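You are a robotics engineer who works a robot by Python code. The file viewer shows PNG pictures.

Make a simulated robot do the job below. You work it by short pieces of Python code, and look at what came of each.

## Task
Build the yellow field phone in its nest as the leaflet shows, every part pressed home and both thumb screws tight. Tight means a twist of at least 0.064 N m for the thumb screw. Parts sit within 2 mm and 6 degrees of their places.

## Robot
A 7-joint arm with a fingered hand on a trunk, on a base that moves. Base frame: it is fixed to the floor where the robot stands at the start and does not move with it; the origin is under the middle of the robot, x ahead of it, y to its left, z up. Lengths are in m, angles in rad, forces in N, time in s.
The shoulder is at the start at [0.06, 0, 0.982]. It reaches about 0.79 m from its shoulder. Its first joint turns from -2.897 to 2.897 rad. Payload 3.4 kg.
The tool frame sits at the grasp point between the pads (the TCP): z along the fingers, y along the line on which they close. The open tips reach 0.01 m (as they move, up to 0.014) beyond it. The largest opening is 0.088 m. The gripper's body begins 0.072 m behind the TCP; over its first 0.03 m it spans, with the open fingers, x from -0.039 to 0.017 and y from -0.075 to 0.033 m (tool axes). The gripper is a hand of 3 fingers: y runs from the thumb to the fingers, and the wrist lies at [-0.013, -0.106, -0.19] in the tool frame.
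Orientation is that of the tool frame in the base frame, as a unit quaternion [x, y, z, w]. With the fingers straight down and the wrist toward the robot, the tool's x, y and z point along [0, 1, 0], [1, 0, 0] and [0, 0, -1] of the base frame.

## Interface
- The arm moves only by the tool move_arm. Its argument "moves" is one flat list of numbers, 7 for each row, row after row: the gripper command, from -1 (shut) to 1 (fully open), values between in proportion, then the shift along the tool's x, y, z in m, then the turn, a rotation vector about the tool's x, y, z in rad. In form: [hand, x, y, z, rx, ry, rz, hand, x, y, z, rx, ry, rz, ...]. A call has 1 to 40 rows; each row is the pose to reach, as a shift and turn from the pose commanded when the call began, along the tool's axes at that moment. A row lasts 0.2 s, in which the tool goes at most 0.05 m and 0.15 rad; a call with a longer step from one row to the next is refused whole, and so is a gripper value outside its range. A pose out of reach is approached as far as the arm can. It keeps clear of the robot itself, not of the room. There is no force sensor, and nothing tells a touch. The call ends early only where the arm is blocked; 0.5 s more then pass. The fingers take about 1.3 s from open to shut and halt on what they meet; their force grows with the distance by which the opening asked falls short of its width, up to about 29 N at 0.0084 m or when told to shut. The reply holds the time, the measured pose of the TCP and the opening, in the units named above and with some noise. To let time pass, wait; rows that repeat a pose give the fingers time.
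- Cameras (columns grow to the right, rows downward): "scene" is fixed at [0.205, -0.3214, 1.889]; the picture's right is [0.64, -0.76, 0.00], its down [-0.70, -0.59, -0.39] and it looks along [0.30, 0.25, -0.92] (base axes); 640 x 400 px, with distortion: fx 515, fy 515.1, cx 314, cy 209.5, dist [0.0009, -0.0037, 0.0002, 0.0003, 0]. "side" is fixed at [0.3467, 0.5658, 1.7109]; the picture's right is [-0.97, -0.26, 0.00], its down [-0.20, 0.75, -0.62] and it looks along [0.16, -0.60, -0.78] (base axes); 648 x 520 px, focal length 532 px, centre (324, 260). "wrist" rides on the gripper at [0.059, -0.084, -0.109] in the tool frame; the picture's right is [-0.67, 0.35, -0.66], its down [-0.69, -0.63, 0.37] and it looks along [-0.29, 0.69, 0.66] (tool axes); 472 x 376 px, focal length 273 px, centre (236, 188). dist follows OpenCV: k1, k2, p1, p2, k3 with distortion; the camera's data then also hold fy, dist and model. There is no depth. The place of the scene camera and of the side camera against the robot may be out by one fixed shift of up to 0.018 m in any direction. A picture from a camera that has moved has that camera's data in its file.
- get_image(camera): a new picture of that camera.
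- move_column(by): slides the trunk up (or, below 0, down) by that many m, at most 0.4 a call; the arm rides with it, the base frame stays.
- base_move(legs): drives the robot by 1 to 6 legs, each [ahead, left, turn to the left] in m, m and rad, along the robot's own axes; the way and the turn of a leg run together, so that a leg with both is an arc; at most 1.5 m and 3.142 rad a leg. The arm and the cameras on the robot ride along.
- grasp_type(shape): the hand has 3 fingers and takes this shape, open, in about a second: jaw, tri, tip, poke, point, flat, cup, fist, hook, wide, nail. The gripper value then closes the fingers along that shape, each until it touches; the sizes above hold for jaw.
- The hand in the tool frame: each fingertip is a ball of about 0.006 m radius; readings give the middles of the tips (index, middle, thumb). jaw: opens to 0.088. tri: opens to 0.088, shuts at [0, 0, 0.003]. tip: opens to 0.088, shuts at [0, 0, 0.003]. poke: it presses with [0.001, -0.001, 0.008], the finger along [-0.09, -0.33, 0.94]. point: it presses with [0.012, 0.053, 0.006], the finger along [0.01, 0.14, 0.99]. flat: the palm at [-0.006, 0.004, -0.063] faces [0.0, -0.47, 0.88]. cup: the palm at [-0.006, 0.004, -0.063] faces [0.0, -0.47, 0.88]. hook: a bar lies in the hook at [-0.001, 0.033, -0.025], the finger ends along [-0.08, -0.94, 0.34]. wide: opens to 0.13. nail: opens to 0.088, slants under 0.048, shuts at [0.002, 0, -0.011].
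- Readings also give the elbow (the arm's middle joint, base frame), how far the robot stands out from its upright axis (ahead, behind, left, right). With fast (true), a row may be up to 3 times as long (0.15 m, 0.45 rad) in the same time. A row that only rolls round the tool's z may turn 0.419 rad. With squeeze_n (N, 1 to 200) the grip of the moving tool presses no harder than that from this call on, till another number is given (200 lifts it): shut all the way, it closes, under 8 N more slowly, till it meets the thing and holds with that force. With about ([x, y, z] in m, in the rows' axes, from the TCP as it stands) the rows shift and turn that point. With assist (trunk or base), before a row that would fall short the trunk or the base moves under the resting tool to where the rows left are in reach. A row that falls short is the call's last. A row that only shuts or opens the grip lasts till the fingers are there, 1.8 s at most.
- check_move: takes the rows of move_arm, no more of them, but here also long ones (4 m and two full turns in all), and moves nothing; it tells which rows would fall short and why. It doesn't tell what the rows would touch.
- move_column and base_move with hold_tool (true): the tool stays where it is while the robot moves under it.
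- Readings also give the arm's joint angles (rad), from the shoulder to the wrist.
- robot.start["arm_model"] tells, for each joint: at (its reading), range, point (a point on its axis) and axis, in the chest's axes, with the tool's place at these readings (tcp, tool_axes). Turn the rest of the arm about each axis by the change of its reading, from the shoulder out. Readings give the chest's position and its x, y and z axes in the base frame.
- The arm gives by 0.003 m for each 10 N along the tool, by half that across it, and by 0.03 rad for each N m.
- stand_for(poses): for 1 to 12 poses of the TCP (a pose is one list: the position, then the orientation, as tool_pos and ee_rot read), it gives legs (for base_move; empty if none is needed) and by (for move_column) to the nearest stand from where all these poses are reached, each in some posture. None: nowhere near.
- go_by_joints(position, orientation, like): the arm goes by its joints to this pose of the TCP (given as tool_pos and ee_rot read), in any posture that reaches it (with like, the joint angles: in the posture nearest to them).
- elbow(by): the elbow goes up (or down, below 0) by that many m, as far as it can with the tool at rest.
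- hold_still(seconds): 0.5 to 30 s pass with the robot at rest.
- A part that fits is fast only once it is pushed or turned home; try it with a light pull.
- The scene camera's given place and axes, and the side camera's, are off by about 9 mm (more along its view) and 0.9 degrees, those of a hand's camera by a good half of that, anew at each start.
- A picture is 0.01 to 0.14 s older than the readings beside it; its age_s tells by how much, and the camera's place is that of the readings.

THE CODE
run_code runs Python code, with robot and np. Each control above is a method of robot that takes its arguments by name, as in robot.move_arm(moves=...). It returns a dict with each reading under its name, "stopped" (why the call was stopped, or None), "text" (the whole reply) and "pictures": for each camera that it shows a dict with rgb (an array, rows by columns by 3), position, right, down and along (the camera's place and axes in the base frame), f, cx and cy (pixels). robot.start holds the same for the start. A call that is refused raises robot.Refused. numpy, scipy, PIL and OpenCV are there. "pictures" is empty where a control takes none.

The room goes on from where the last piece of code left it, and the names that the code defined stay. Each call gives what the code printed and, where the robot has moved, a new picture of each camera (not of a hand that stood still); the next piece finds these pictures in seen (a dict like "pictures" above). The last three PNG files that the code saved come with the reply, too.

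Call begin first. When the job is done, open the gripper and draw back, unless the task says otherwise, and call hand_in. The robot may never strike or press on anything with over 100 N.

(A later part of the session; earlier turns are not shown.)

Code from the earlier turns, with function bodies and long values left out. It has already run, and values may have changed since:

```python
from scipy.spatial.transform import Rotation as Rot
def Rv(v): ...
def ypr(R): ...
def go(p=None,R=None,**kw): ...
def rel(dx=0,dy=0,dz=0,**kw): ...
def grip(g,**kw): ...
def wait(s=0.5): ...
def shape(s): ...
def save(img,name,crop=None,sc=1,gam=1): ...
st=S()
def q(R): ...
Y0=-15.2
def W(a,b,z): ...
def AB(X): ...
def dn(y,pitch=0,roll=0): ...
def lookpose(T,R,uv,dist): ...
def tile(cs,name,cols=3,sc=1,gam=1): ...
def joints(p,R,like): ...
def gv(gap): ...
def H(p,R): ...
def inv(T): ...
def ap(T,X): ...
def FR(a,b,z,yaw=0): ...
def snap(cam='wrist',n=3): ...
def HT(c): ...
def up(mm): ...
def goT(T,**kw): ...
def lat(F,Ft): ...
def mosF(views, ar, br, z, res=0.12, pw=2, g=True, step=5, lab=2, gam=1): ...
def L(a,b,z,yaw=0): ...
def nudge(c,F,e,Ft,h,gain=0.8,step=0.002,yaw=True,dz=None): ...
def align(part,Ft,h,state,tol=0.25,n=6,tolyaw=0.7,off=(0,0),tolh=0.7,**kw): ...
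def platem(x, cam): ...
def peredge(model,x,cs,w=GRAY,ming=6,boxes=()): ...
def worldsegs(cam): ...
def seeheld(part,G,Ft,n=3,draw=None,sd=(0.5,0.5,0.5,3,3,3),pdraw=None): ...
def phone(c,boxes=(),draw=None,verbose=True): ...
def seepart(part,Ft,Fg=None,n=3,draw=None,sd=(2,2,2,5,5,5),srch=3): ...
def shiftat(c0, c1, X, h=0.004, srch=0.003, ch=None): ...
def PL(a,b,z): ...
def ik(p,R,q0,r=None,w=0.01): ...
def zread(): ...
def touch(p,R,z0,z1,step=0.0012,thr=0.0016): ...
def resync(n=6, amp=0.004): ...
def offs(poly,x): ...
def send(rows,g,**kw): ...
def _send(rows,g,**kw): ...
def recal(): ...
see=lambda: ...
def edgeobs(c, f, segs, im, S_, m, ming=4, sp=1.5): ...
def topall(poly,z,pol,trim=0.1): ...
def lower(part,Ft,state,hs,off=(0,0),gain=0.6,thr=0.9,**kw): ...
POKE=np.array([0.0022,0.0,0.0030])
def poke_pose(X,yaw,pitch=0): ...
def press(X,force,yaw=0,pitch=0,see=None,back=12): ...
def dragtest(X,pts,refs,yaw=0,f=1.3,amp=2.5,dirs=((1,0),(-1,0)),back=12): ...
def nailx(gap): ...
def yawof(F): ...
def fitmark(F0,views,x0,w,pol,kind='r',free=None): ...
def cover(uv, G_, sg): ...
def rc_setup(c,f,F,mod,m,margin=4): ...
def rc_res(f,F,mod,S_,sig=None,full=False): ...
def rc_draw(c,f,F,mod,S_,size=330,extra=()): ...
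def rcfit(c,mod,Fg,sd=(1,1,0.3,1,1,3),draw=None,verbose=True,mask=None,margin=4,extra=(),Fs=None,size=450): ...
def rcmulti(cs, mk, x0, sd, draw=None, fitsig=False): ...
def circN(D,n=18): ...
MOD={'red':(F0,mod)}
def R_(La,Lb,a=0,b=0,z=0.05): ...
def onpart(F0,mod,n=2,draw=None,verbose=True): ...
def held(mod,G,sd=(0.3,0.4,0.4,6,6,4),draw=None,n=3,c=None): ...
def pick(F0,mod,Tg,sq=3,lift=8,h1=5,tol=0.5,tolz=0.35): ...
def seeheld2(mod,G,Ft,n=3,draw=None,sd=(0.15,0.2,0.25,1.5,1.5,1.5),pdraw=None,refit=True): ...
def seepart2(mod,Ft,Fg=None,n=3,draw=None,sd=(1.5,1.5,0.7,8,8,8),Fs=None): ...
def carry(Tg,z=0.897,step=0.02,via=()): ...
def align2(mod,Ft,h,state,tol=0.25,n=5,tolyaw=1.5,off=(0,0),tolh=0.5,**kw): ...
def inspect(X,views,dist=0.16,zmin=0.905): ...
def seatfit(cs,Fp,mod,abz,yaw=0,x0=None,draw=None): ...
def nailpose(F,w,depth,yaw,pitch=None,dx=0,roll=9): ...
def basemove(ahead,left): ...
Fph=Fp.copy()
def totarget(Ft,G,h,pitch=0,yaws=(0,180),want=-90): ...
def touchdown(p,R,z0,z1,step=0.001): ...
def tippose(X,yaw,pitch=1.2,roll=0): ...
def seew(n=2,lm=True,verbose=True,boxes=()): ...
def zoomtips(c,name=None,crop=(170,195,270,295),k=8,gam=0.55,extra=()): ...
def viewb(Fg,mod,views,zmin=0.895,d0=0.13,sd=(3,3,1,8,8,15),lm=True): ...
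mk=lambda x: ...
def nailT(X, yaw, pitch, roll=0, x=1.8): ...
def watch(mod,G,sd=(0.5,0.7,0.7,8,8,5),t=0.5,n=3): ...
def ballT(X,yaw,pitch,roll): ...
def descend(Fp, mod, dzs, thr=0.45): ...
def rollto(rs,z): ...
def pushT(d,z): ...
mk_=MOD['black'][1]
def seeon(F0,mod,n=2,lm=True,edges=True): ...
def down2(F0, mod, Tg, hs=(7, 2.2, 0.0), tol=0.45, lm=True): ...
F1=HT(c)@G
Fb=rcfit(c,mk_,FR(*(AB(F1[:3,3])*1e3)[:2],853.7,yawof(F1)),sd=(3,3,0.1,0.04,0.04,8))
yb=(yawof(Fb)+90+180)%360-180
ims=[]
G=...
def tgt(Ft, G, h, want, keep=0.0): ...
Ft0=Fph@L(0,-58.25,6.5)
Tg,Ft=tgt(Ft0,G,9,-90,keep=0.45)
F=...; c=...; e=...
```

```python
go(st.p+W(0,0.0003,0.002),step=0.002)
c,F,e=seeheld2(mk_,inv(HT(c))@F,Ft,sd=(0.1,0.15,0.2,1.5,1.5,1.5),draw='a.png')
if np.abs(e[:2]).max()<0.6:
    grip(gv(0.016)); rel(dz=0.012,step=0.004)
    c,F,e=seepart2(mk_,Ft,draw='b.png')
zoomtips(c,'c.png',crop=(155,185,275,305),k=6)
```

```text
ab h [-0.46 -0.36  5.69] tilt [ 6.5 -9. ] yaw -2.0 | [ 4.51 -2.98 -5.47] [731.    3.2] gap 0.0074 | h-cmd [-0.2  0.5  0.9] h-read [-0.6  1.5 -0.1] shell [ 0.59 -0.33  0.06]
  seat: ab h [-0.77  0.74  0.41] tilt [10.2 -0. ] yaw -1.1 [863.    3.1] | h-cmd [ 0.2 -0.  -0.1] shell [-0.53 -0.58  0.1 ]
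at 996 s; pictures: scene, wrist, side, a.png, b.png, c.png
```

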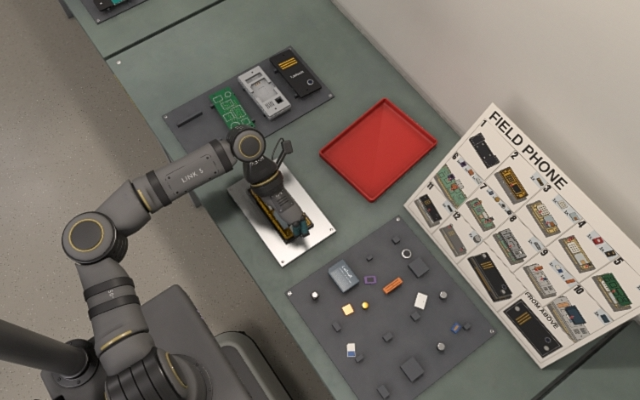

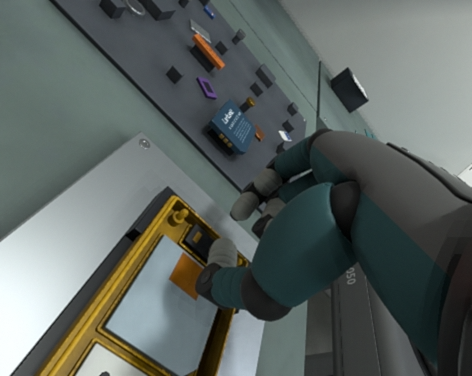

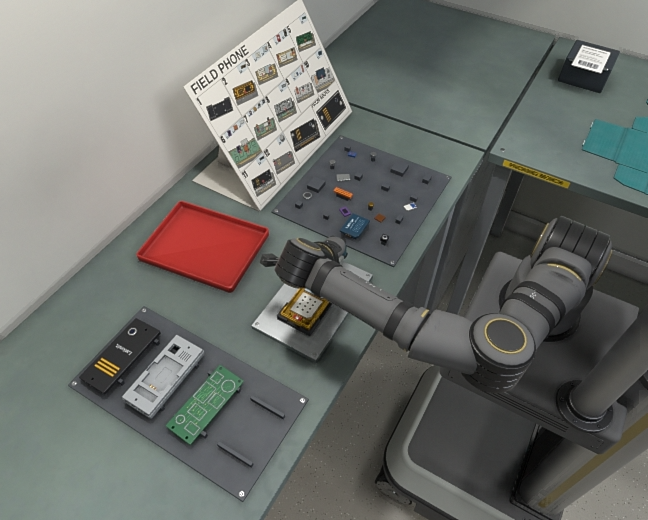

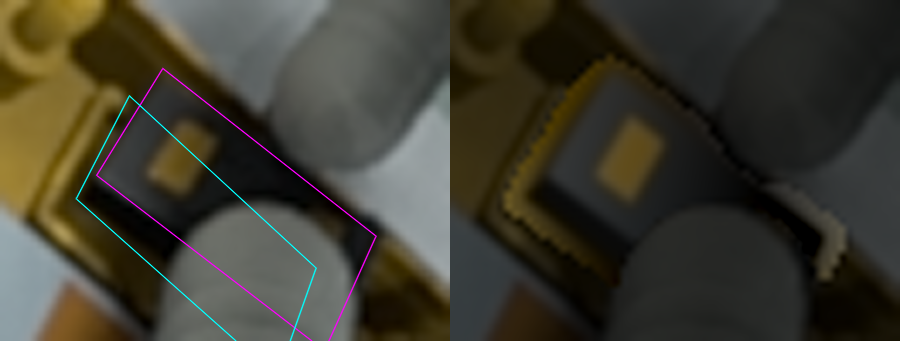

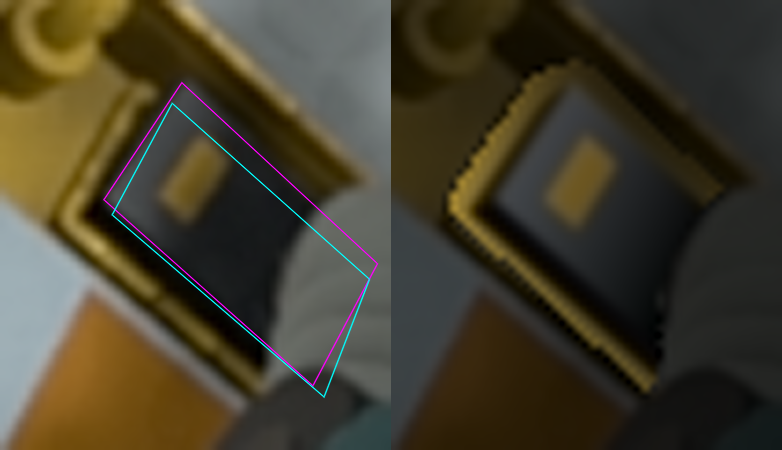

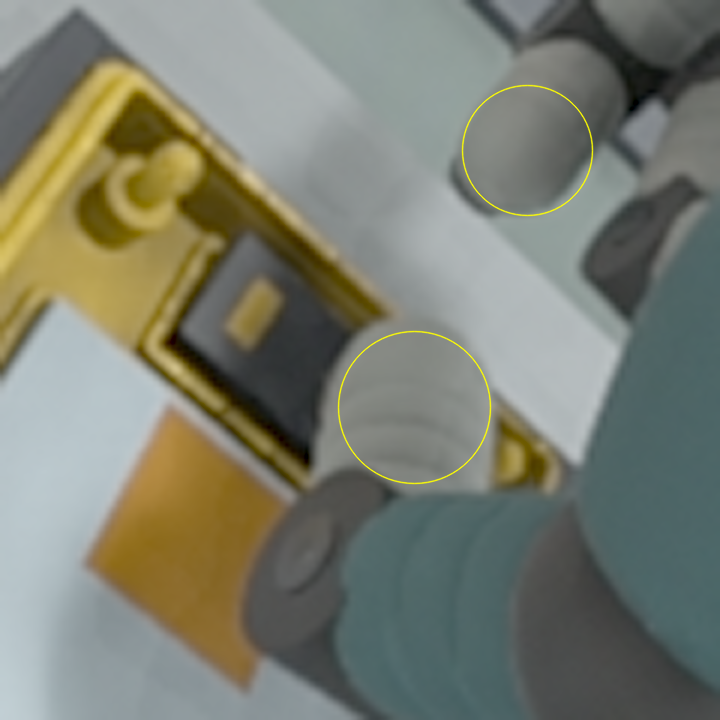

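```python
rel(dz=0.025); shape('poke'); grip(-1,squeeze_n=200)
cs,Fp=inspect(PL(0,-58.25,6.5),[(-90,0,(170,170)),(-35,0,(170,170)),(20,0,(170,190)),(-125,0,(180,170))],dist=0.13,zmin=0.9)
x,F=seatfit(cs,Fp,mk_,(0,-58.25,6.5),draw='a.png')
```

```text
shell [ 0.26 -0.27  0.  ] [0.37 0.26 0.09]
[  0.14  -0.86   1.05 -12.07   0.33  -1.79] rms 4.1 4
at 1015 s; pictures: scene, wrist, side, a.png
```

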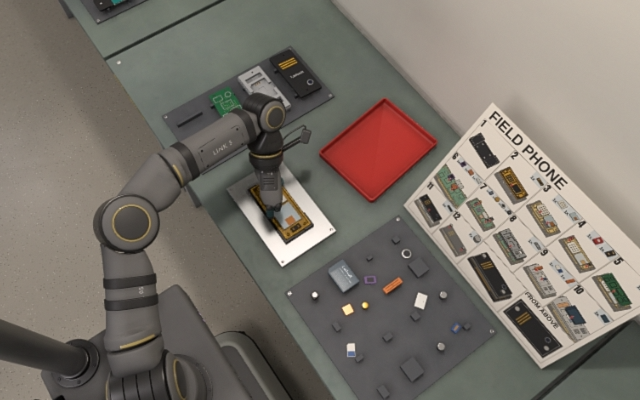

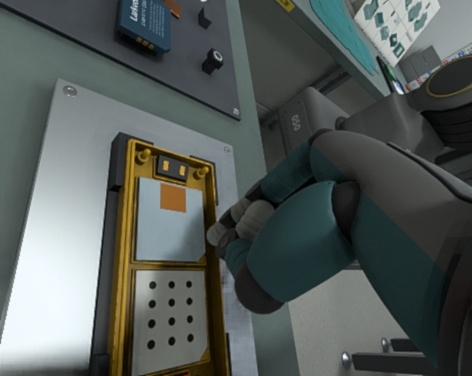

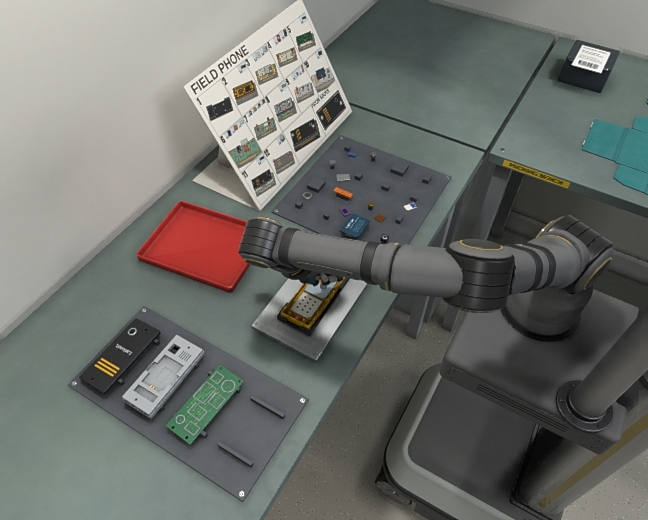

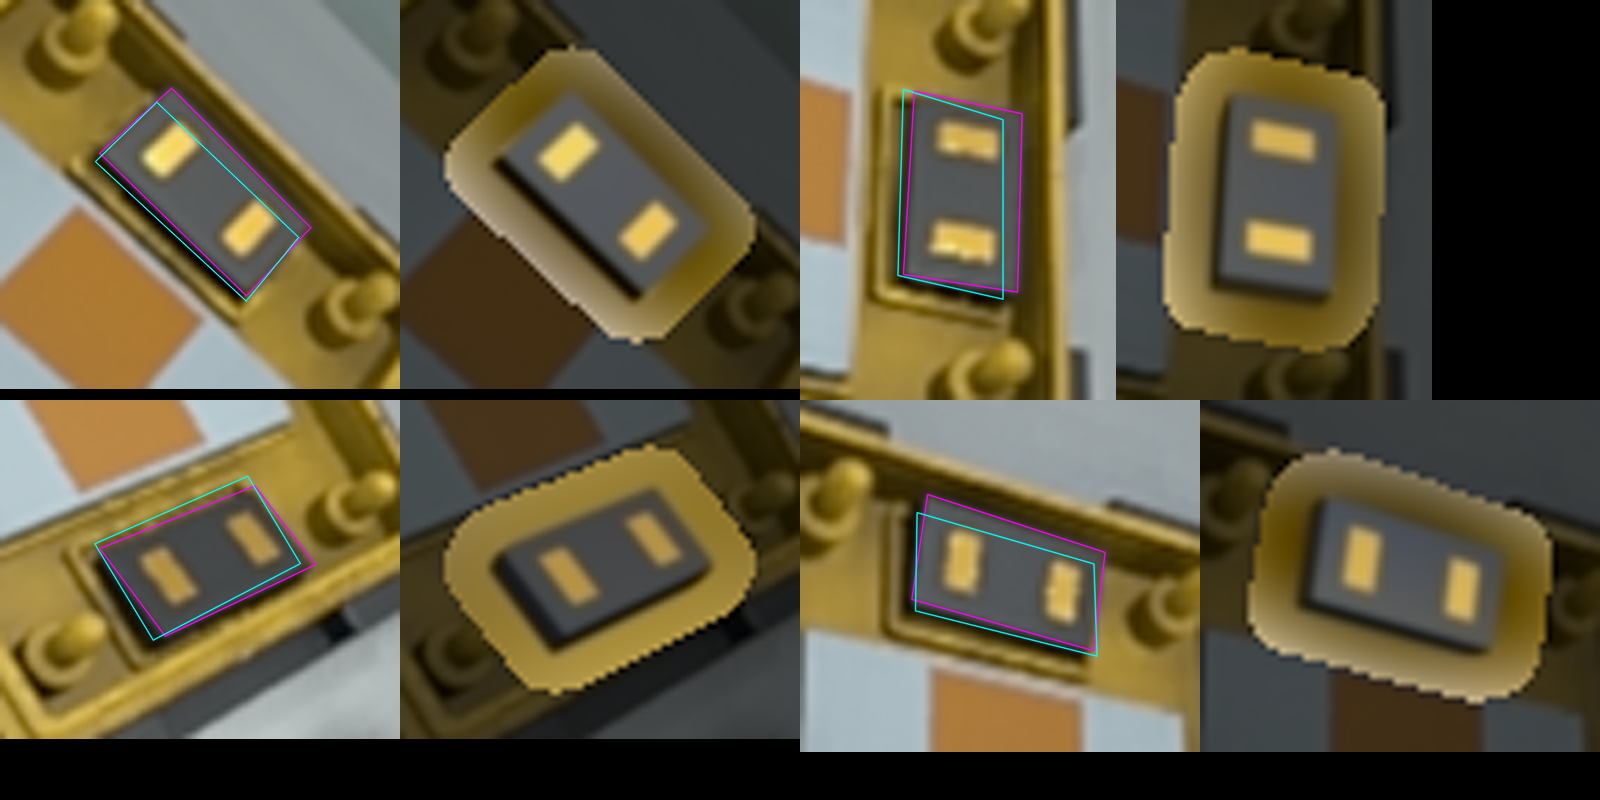

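```python
def drag(X,dirs,f=1.5,yaw=0,back=12,step=0.001):
    # X: point on the surface; dirs: list of (da,db) mm waypoints from X
    Tp=poke_pose(X,yaw,0)
    go(np.r_[Tp[:2,3],max(st.p[2],Tp[2,3]+back/1e3)],Tp[:3,:3]); goT(up(3)@Tp,step=0.006); wait(0.5); c=snap(n=2); phone(c,verbose=False); b=c['P']-c['cp']
    p0=Tp[:3,3]-b-[0,0,f*0.0003]; go(p0,step=0.0012)
    def rep():
        wait(0.5); c=snap(n=2); phone(c,verbose=False)
        print('  tip at',(ap(inv(Fph),ap(HT(c),POKE))*1e3-[0,0,6]).round(2),'force %.1f N'%((c['P'][2]-c['cp'][2]-b[2])/0.0003),'shell',lat(c['Fph'],Fph)[[0,1,5]].round(2)); return c
    c=rep()
    for d in dirs:
        go(p0+W(d[0],d[1],d[2] if len(d)>2 else 0)/1e3,step=step); c=rep()
    rel(dz=0.003,step=0.002); rel(dz=back/1e3,step=0.008)
    return c
c=drag(PL(0.2,-58.3,7.4),[(0,2),(0,3.5,-0.3)],f=2.5)
cs,Fp=inspect(PL(0,-58.25,6.5),[(-35,0,(170,170)),(20,0,(170,190))],dist=0.13,zmin=0.9)
x,F=seatfit(cs,Fp,mk_,(0,-58.25,6.5),draw='a.png')
```

```text
tip at [  0.17 -58.48   7.4 ] force 2.5 N shell [-0.14 -0.02 -0.  ]
  tip at [ -0.7  -56.01   7.46] force 2.7 N shell [-0.16 -0.44 -0.1 ]
  tip at [ -0.35 -54.44   6.3 ] force -0.1 N shell [-0.25  0.01 -0.09]
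  shell [-0.18 -0.12  0.08] [0.07 0.   0.06]
[ 0.58 -0.46  0.09 -1.93  0.58 -0.35] rms 4.1 2
at 1032 s; pictures: scene, wrist, side, a.png
```

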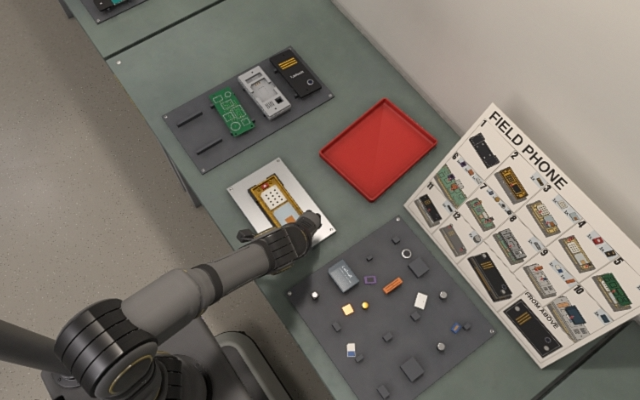

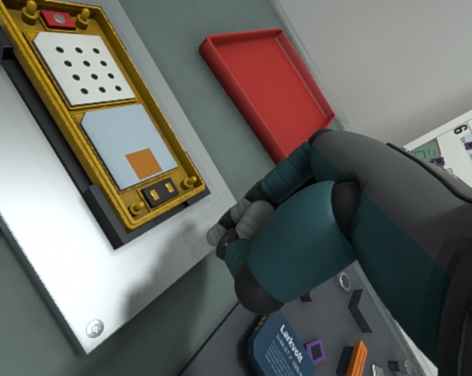

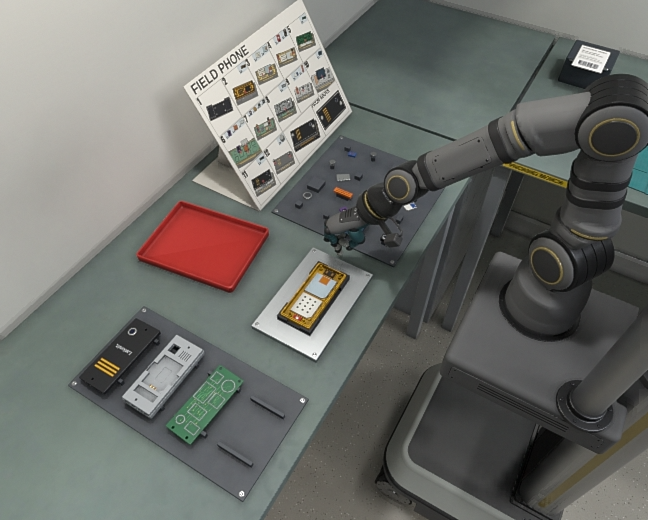

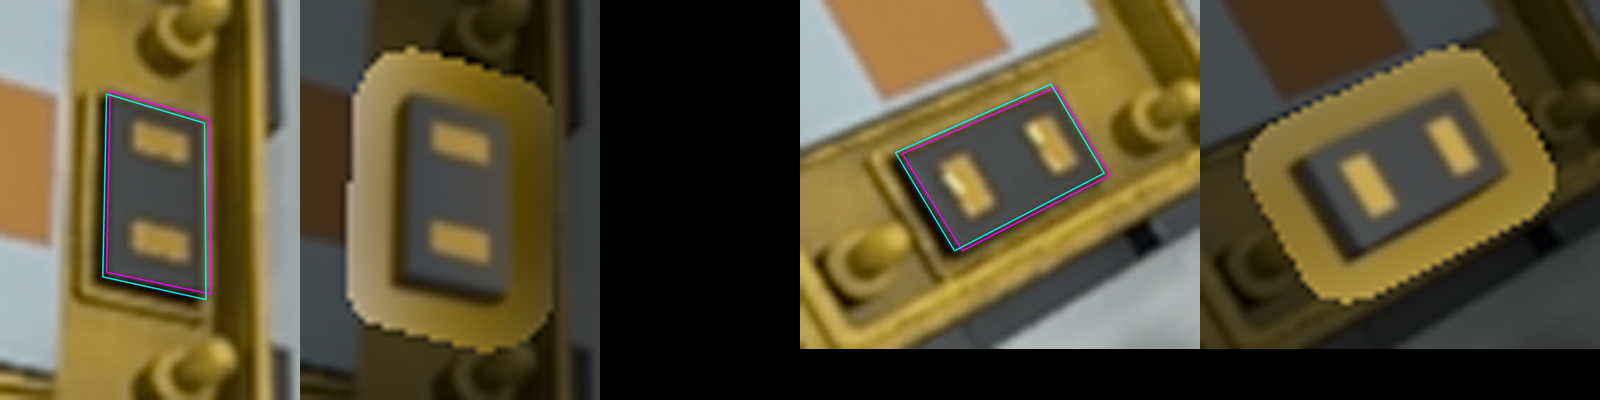

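```python
go(np.r_[PL(0,-58.4,0)[:2],0.905],dn(0))
c=press(PL(0,-58.4,6.5),30)
cs,Fp=inspect(PL(0,-58.25,6.5),[(-90,0,(170,170)),(-35,0,(170,170)),(20,0,(170,190))],dist=0.13,zmin=0.9)
x,F=seatfit(cs,Fp,mk_,(0,-58.25,6.5),draw='a.png')
x,F=seatfit(cs[1:],Fp,MOD['red'][1],(0,59.5,6.5))
```

```text
pressed: tip at [  2.52 -58.49   6.21] force 29 N
Traceback (most recent call last):
  File "code132", line 3, in <module>
    cs,Fp=inspect(PL(0,-58.25,6.5),[(-90,0,(170,170)),(-35,0,(170,170)),(20,0,(170,190))],dist=0.13,zmin=0.9)
          ~~~~~~~^^^^^^^^^^^^^^^^^^^^^^^^^^^^^^^^^^^^^^^^^^^^^^^^^^^^^^^^^^^^^^^^^^^^^^^^^^^^^^^^^^^^^^^^^^^^
  File "code64", line 8, in send
    r=_send(rows[:n],g[:n] if hasattr(g,'__len__') else g,**kw); rows=rows[n:]
  File "code65", line 6, in _send
    r=_send2(rows,g,**kw)
RuntimeError: would fall short: row 15 (row 15: joint 1, 6 at its end (1 is at the shoulder); short by 0.003 m and 0.052 rad; another posture of the arm reaches the last pose; with assist the robot looks for a place from which the rows are in reach)
at 1042 s; pictures: scene, wrist, side
```

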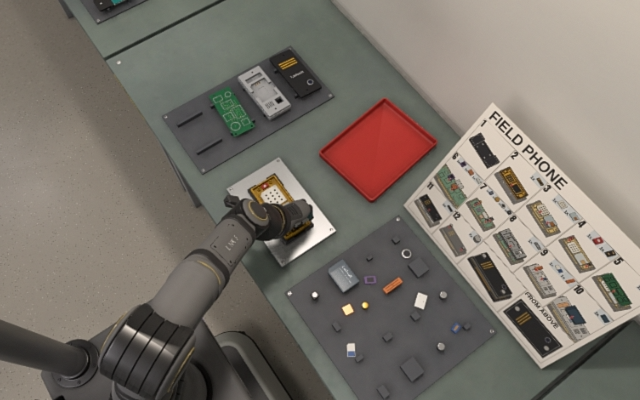

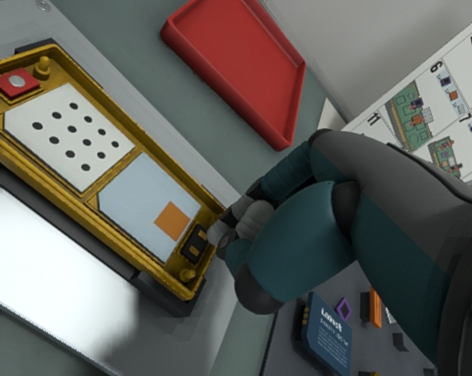

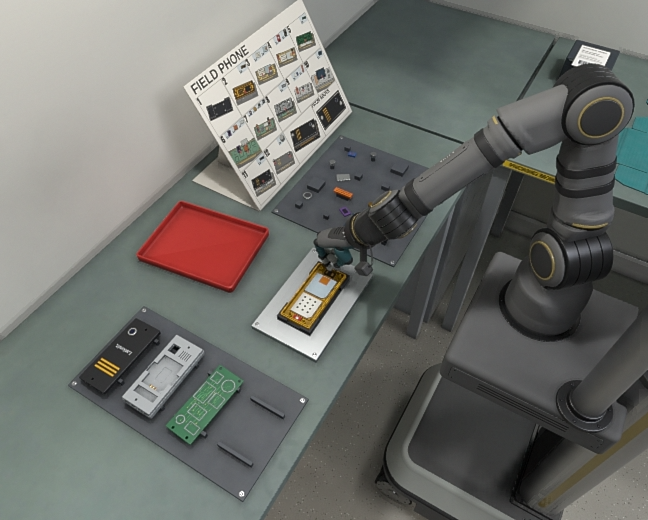

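```python
print(st.last['joint angles'],st.last['robot x, y, heading'])
go(W(0.50,0.09,0.96),dn(0))
xy=np.array(st.last['robot x, y, heading'][:2]); ab=AB(np.r_[xy,0]); print(ab)
basemove(0.025-ab[0],0.03-ab[1])
print(st.last['robot x, y, heading'],AB(st.p),st.last['joint angles'])
joints(W(0.50,0.15,0.95),dn(0),[0.1,0.25,-0.15,1.8,0.3,0.6,-0.2]); print(st.last['joint angles'])
resync()
```

```text
[-2.365, -0.222, -1.881, 2.278, -1.264, 0.478, 1.491] [0.0306, -0.0699, -0.267]
[ 0.0479 -0.0594  0.    ]
base None [0.0224 0.0301 1.0238]
 t 1044.6 p [0.5082 0.0477 0.9604] ypr [-15.53   0.09  -0.07] err mm [-0.  -0.5  0.7] rot mrad [-2. -1.  6.] gap 0.0 stop None
[0.0288, 0.0206, -0.263] [0.4778 0.1797 0.9597] [-2.087, -0.199, -1.569, 2.112, -0.911, 0.609, 1.124]
 t 1047.1 p [0.523  0.0125 0.9493] ypr [-14.79   0.34  -0.12] err mm [ 1.2 -1.2 -0.7] rot mrad [-6. -2. -7.] gap 0.0 stop None
[-0.869, 0.075, -0.557, 2.086, -0.407, 0.4, 0.649] [0.1266 0.0536 1.2809]
[-0.869, 0.075, -0.557, 2.086, -0.407, 0.4, 0.649]
resync [ 0.4   0.08 -0.36] [-4.1 -3.9  4.9]
at 1054 s; pictures: scene, wrist, side
```

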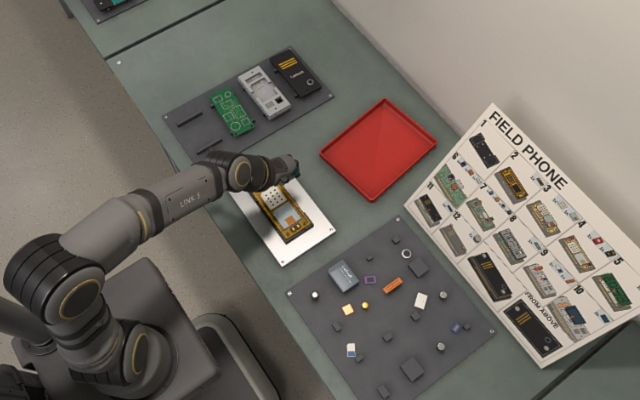

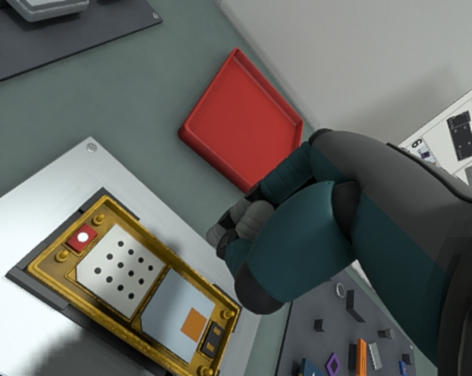

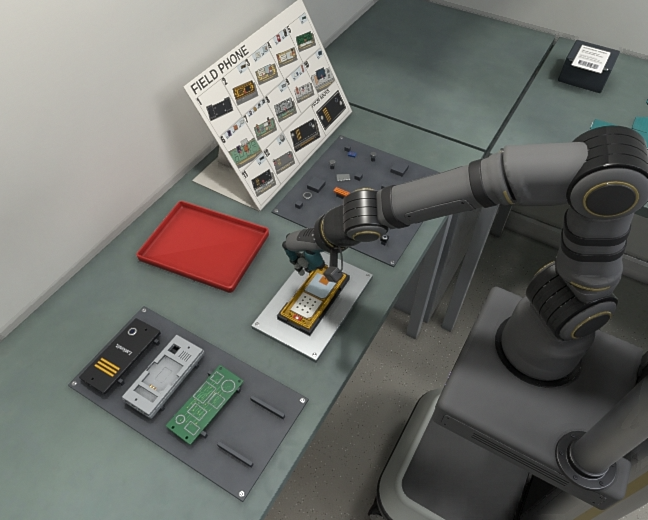

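```python
csR,Fp=inspect(PL(0,-50,6.5),[(20,0,(170,190)),(-35,0,(160,160)),(-90,0,(160,150))],dist=0.135,zmin=0.9)
x,F=seatfit(csR,Fp,mk_,(0,-58.25,6.5))
csL,Fp2=inspect(PL(0,50,6.5),[(-70,0,(150,150)),(-25,0,(160,160)),(20,0,(170,170)),(60,0,(180,150))],dist=0.135,zmin=0.9)
x,F=seatfit(csL,Fp2,MOD['red'][1],(0,59.5,6.5),x0=np.array([0,1,0,0,0,0.]))
V=[(c,c['Fph']) for c in csR+csL]
save(mosF(V,(-36,36),(-75,75),6.5,res=0.11,gam=0.8),'a.png')
tile([c['rgb'] for c in csR+csL],'b.png',cols=4)
```

```text
shell [-0.02 -0.38  0.02] [0.25 0.14 0.06]
[ 0.15 -0.33  0.11 -3.63  0.79 -0.5 ] rms 4.2 3
  shell [ 0.04 -0.43 -0.07] [0.21 0.44 0.13]
[ 0.71  1.05 -0.25  0.74  0.31  0.34] rms 5.2 4
at 1071 s; pictures: scene, wrist, side, a.png, b.png
```

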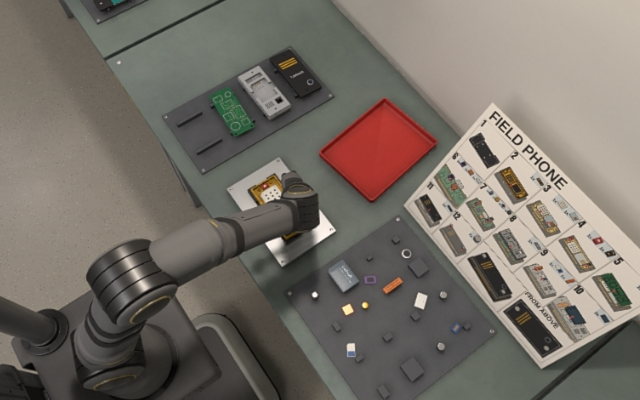

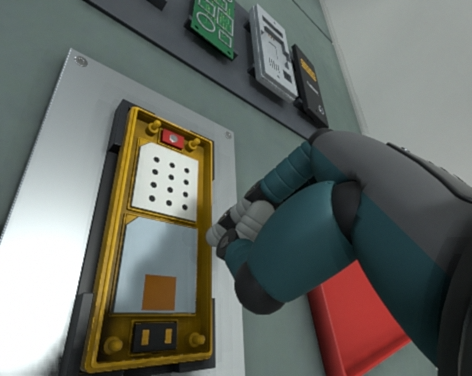

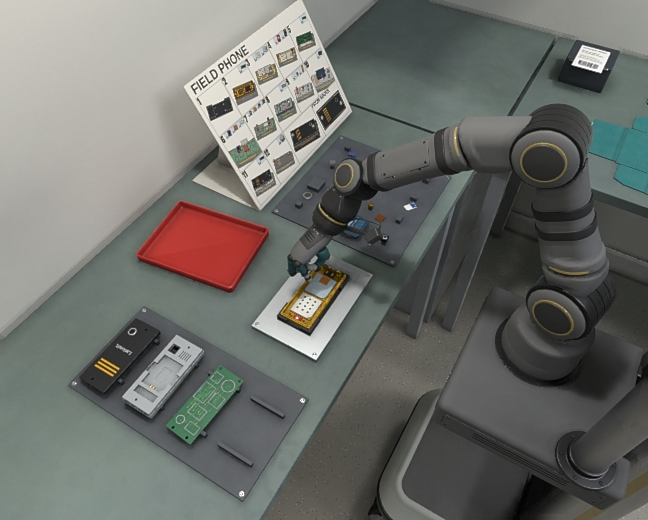

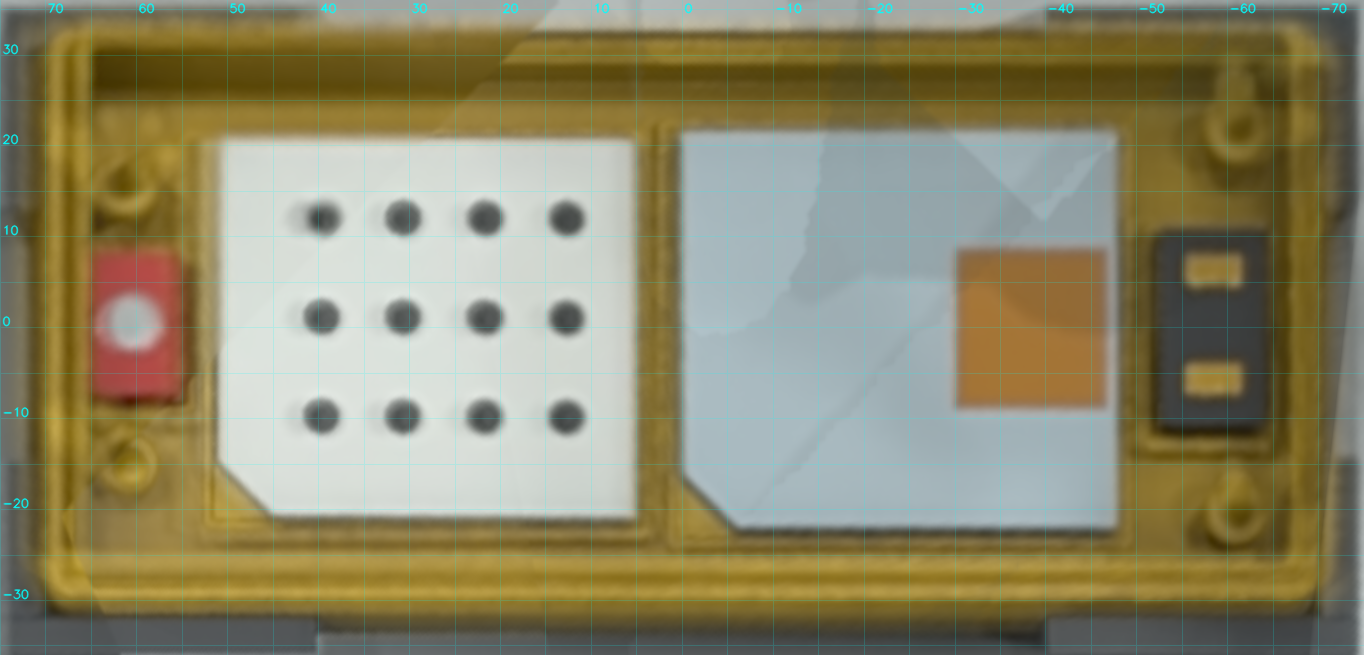

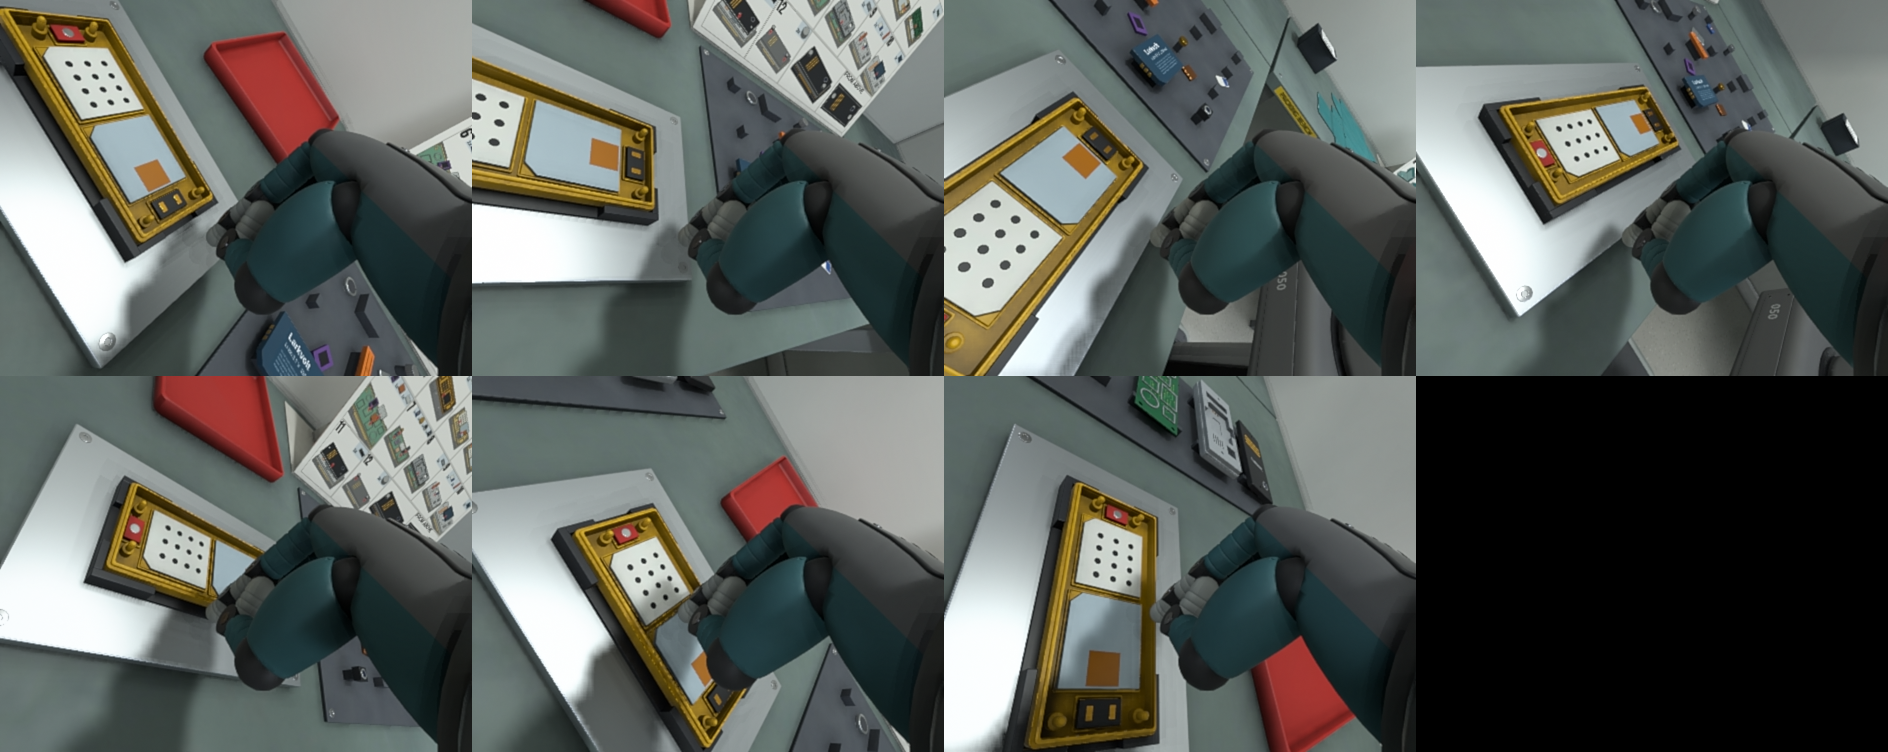

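```python
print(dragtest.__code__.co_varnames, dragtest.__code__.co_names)
def dragcheck(X,pts,refs,yaw=0,f=2.0,amp=2.5,dirs=((1,0),(-1,0),(1,0)),view=None):
    Tp=poke_pose(X,yaw,0); shots=[]
    pv=lookpose(X,dn(yaw),(165,170),0.135) if view is None else view
    for d in dirs:
        go(np.r_[Tp[:2,3],max(pv[2],Tp[2,3]+0.012)],Tp[:3,:3]); goT(up(3)@Tp,step=0.008); wait(0.5); c=snap(n=1); phone(c,verbose=False); b=c['P']-c['cp']
        p0=Tp[:3,3]-b-[0,0,f*0.0003]; dv=W(d[0],d[1],0)*amp/1e3
        go(p0-0.4*dv+[0,0,0.002],step=0.002); go(p0-0.4*dv,step=0.0012); go(p0+dv,step=0.001); wait(0.5); c=snap(n=1); phone(c,verbose=False)
        print('  tip',(ap(inv(Fph),ap(HT(c),POKE))*1e3-[0,0,6]).round(2),'force %.1f'%((c['P'][2]-c['cp'][2]-b[2])/0.0003))
        rel(dz=0.003,step=0.002); go(np.r_[st.p[:2],pv[2]],step=0.012); go(pv); wait(0.5); c=snap(n=4); phone(c,verbose=False); shots.append(c)
        if len(shots)>1:
            P_=np.mean([shiftat(shots[-2],c,p,h=0.004,srch=0.002)[0] for p in pts],0); R_=np.mean([shiftat(shots[-2],c,p,h=0.004,srch=0.002)[0] for p in refs],0)
            print('  part',P_.round(2),'ref',R_.round(2),'relative',(P_-R_).round(2))
    return shots
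sh=dragcheck(PL(0,-58.25,6.4),[PL(6,-58.3,6.5),PL(-6,-58.3,6.5)],[PL(21,-60.5,7),PL(-21,-60.5,7)])
```

```text
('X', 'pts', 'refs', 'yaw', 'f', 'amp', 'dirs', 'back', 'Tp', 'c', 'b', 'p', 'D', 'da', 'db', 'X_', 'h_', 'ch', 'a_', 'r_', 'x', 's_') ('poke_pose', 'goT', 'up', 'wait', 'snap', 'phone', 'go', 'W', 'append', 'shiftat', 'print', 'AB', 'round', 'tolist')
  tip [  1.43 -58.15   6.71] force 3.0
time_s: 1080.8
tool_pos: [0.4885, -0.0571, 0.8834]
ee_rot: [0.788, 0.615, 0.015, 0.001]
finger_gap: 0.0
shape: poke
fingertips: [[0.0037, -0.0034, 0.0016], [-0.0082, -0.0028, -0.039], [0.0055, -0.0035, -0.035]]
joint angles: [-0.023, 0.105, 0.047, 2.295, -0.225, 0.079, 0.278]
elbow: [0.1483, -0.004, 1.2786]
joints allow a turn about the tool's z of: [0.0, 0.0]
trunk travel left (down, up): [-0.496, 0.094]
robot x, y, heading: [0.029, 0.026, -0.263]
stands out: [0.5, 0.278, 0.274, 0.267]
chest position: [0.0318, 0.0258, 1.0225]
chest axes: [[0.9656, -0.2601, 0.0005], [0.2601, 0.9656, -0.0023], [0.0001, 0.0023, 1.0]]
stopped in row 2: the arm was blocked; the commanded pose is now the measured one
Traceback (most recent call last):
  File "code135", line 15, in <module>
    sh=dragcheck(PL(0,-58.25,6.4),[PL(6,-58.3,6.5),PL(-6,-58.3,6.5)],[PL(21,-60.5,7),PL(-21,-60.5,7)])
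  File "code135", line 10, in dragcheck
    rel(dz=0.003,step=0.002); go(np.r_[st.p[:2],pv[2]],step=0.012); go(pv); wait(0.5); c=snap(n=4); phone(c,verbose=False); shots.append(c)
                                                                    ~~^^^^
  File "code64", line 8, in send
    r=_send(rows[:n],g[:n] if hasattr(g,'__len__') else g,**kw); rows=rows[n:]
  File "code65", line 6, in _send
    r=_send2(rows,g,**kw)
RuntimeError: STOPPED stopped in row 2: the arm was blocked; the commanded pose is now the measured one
at 1081 s; pictures: scene, wrist, side
```

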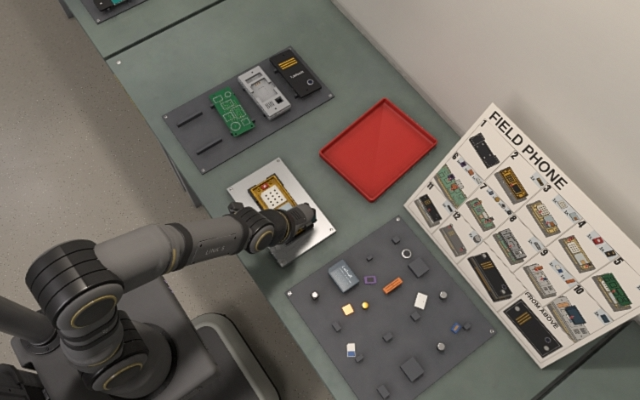

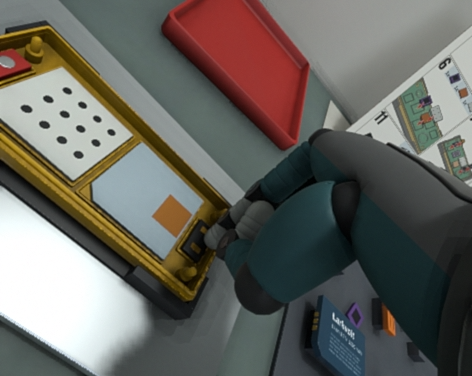

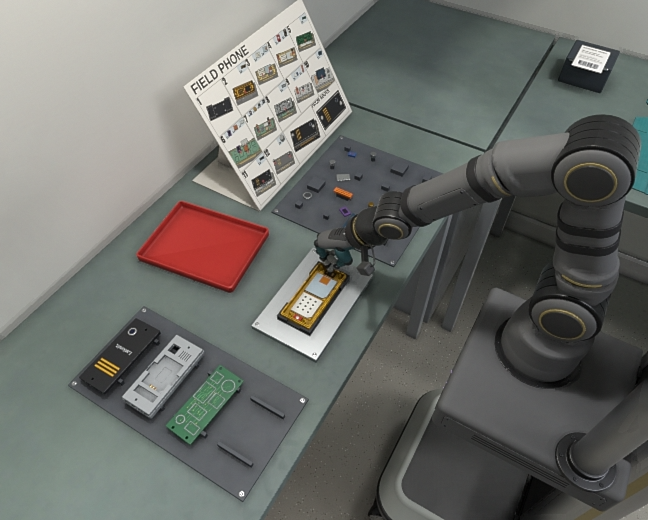

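```python
pv=lookpose(PL(0,-58.25,6.4),dn(0),(165,170),0.135); print(AB(pv)*1e3,AB(st.p)*1e3)
go(np.r_[st.p[:2],0.93],step=0.01); go(st.p,dn(0)); resync()
def viewpose(X,yaw=0,uv=(165,170),dist=0.135,zmin=0.905,pitch=0):
    R=dn(yaw,pitch); p=lookpose(X,R,uv,dist)
    while p[2]<zmin: dist+=0.003; p=lookpose(X,R,uv,dist)
    return p
cs,Fp=inspect(PL(0,-50,6.5),[(20,0,(170,190)),(-35,0,(160,160))],dist=0.135,zmin=0.905)
x,F=seatfit(cs,Fp,mk_,(0,-58.25,6.5),draw='a.png')
save(mosF([(c,c['Fph']) for c in cs],(-36,36),(-75,75),6.5,res=0.14,gam=0.8),'b.png')
```

```text
[482.5383  31.185  872.671 ] [486.3816  72.977  883.4   ]
resync [-0.29 -5.45  0.69] [-1.1  4.5 -1.5]
  shell [-0.15 -0.04 -0.03] [0.13 0.03 0.03]
[-0.24  0.83  0.86  2.11 20.28 -9.31] rms 5.6 2
at 1095 s; pictures: scene, wrist, side, a.png, b.png
```

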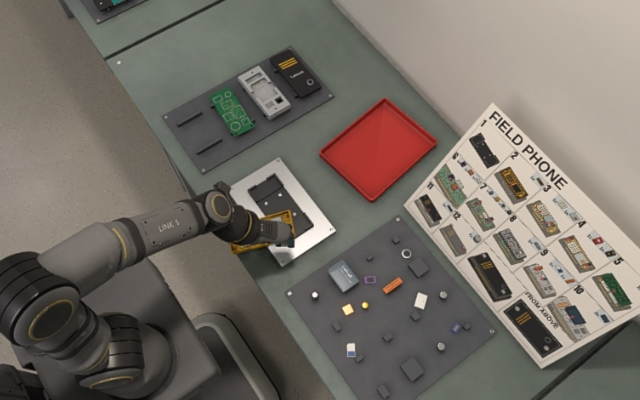

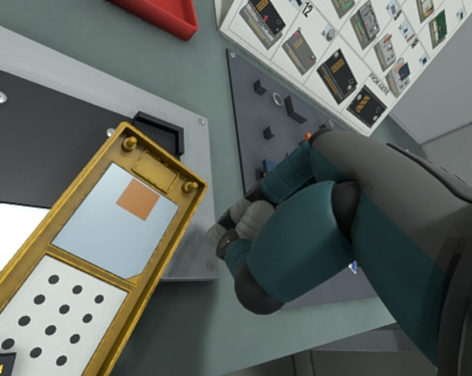

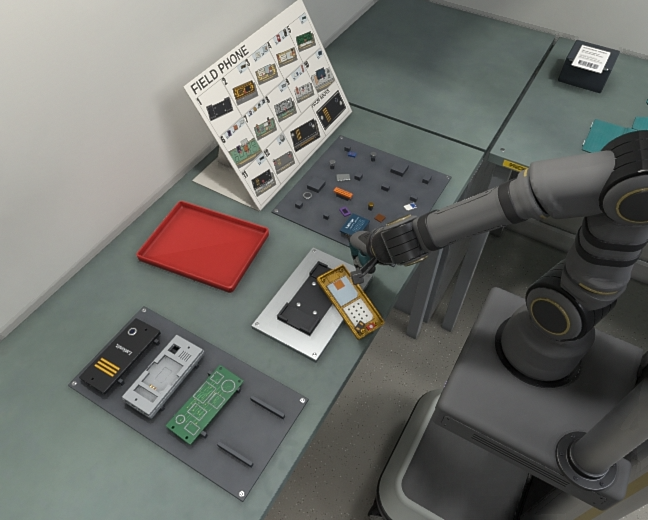

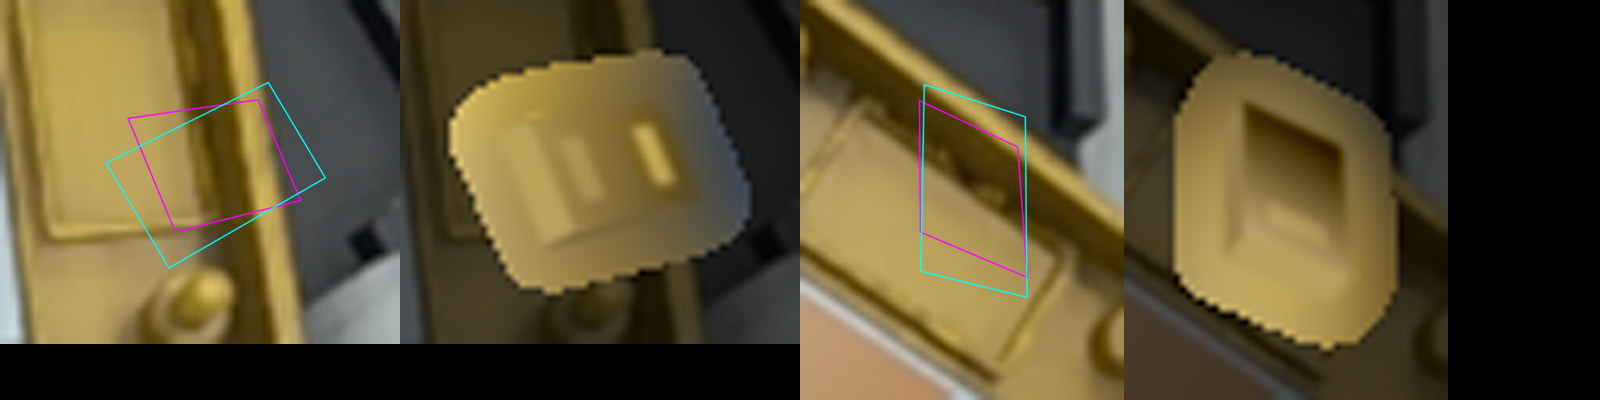

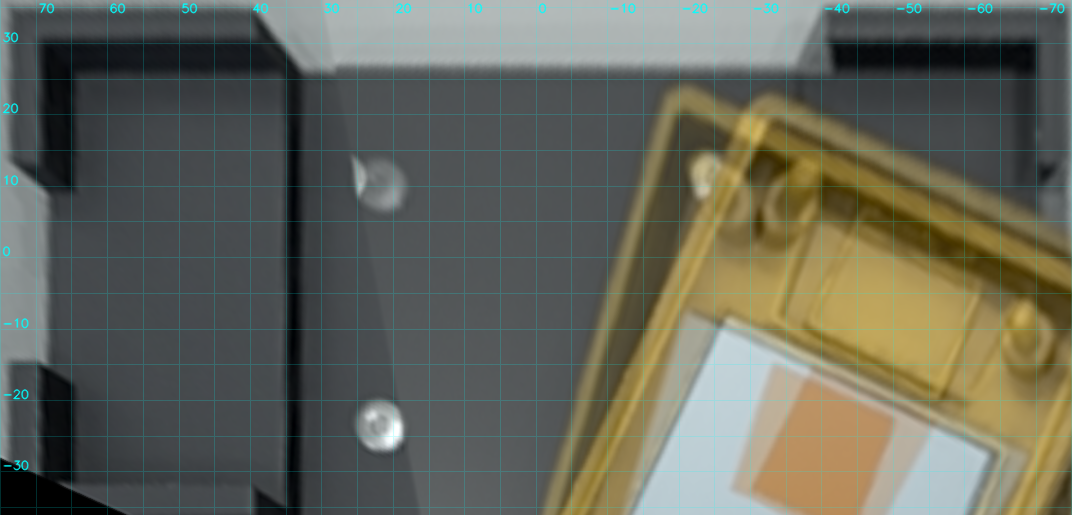

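```python
s1=snap('scene',4); s2=snap('side',4)
save(s2,'a.png',crop=(240,220,420,380),sc=7); save(s1,'b.png',crop=(200,150,360,290),sc=7)
tile([c['rgb'] for c in cs],'c.png',cols=2,sc=2,gam=0.8)
print(AB(st.p)*1e3)
```

```text
[427.0014  62.2264 906.5509]
at 1095 s; pictures: a.png, b.png, c.png
```

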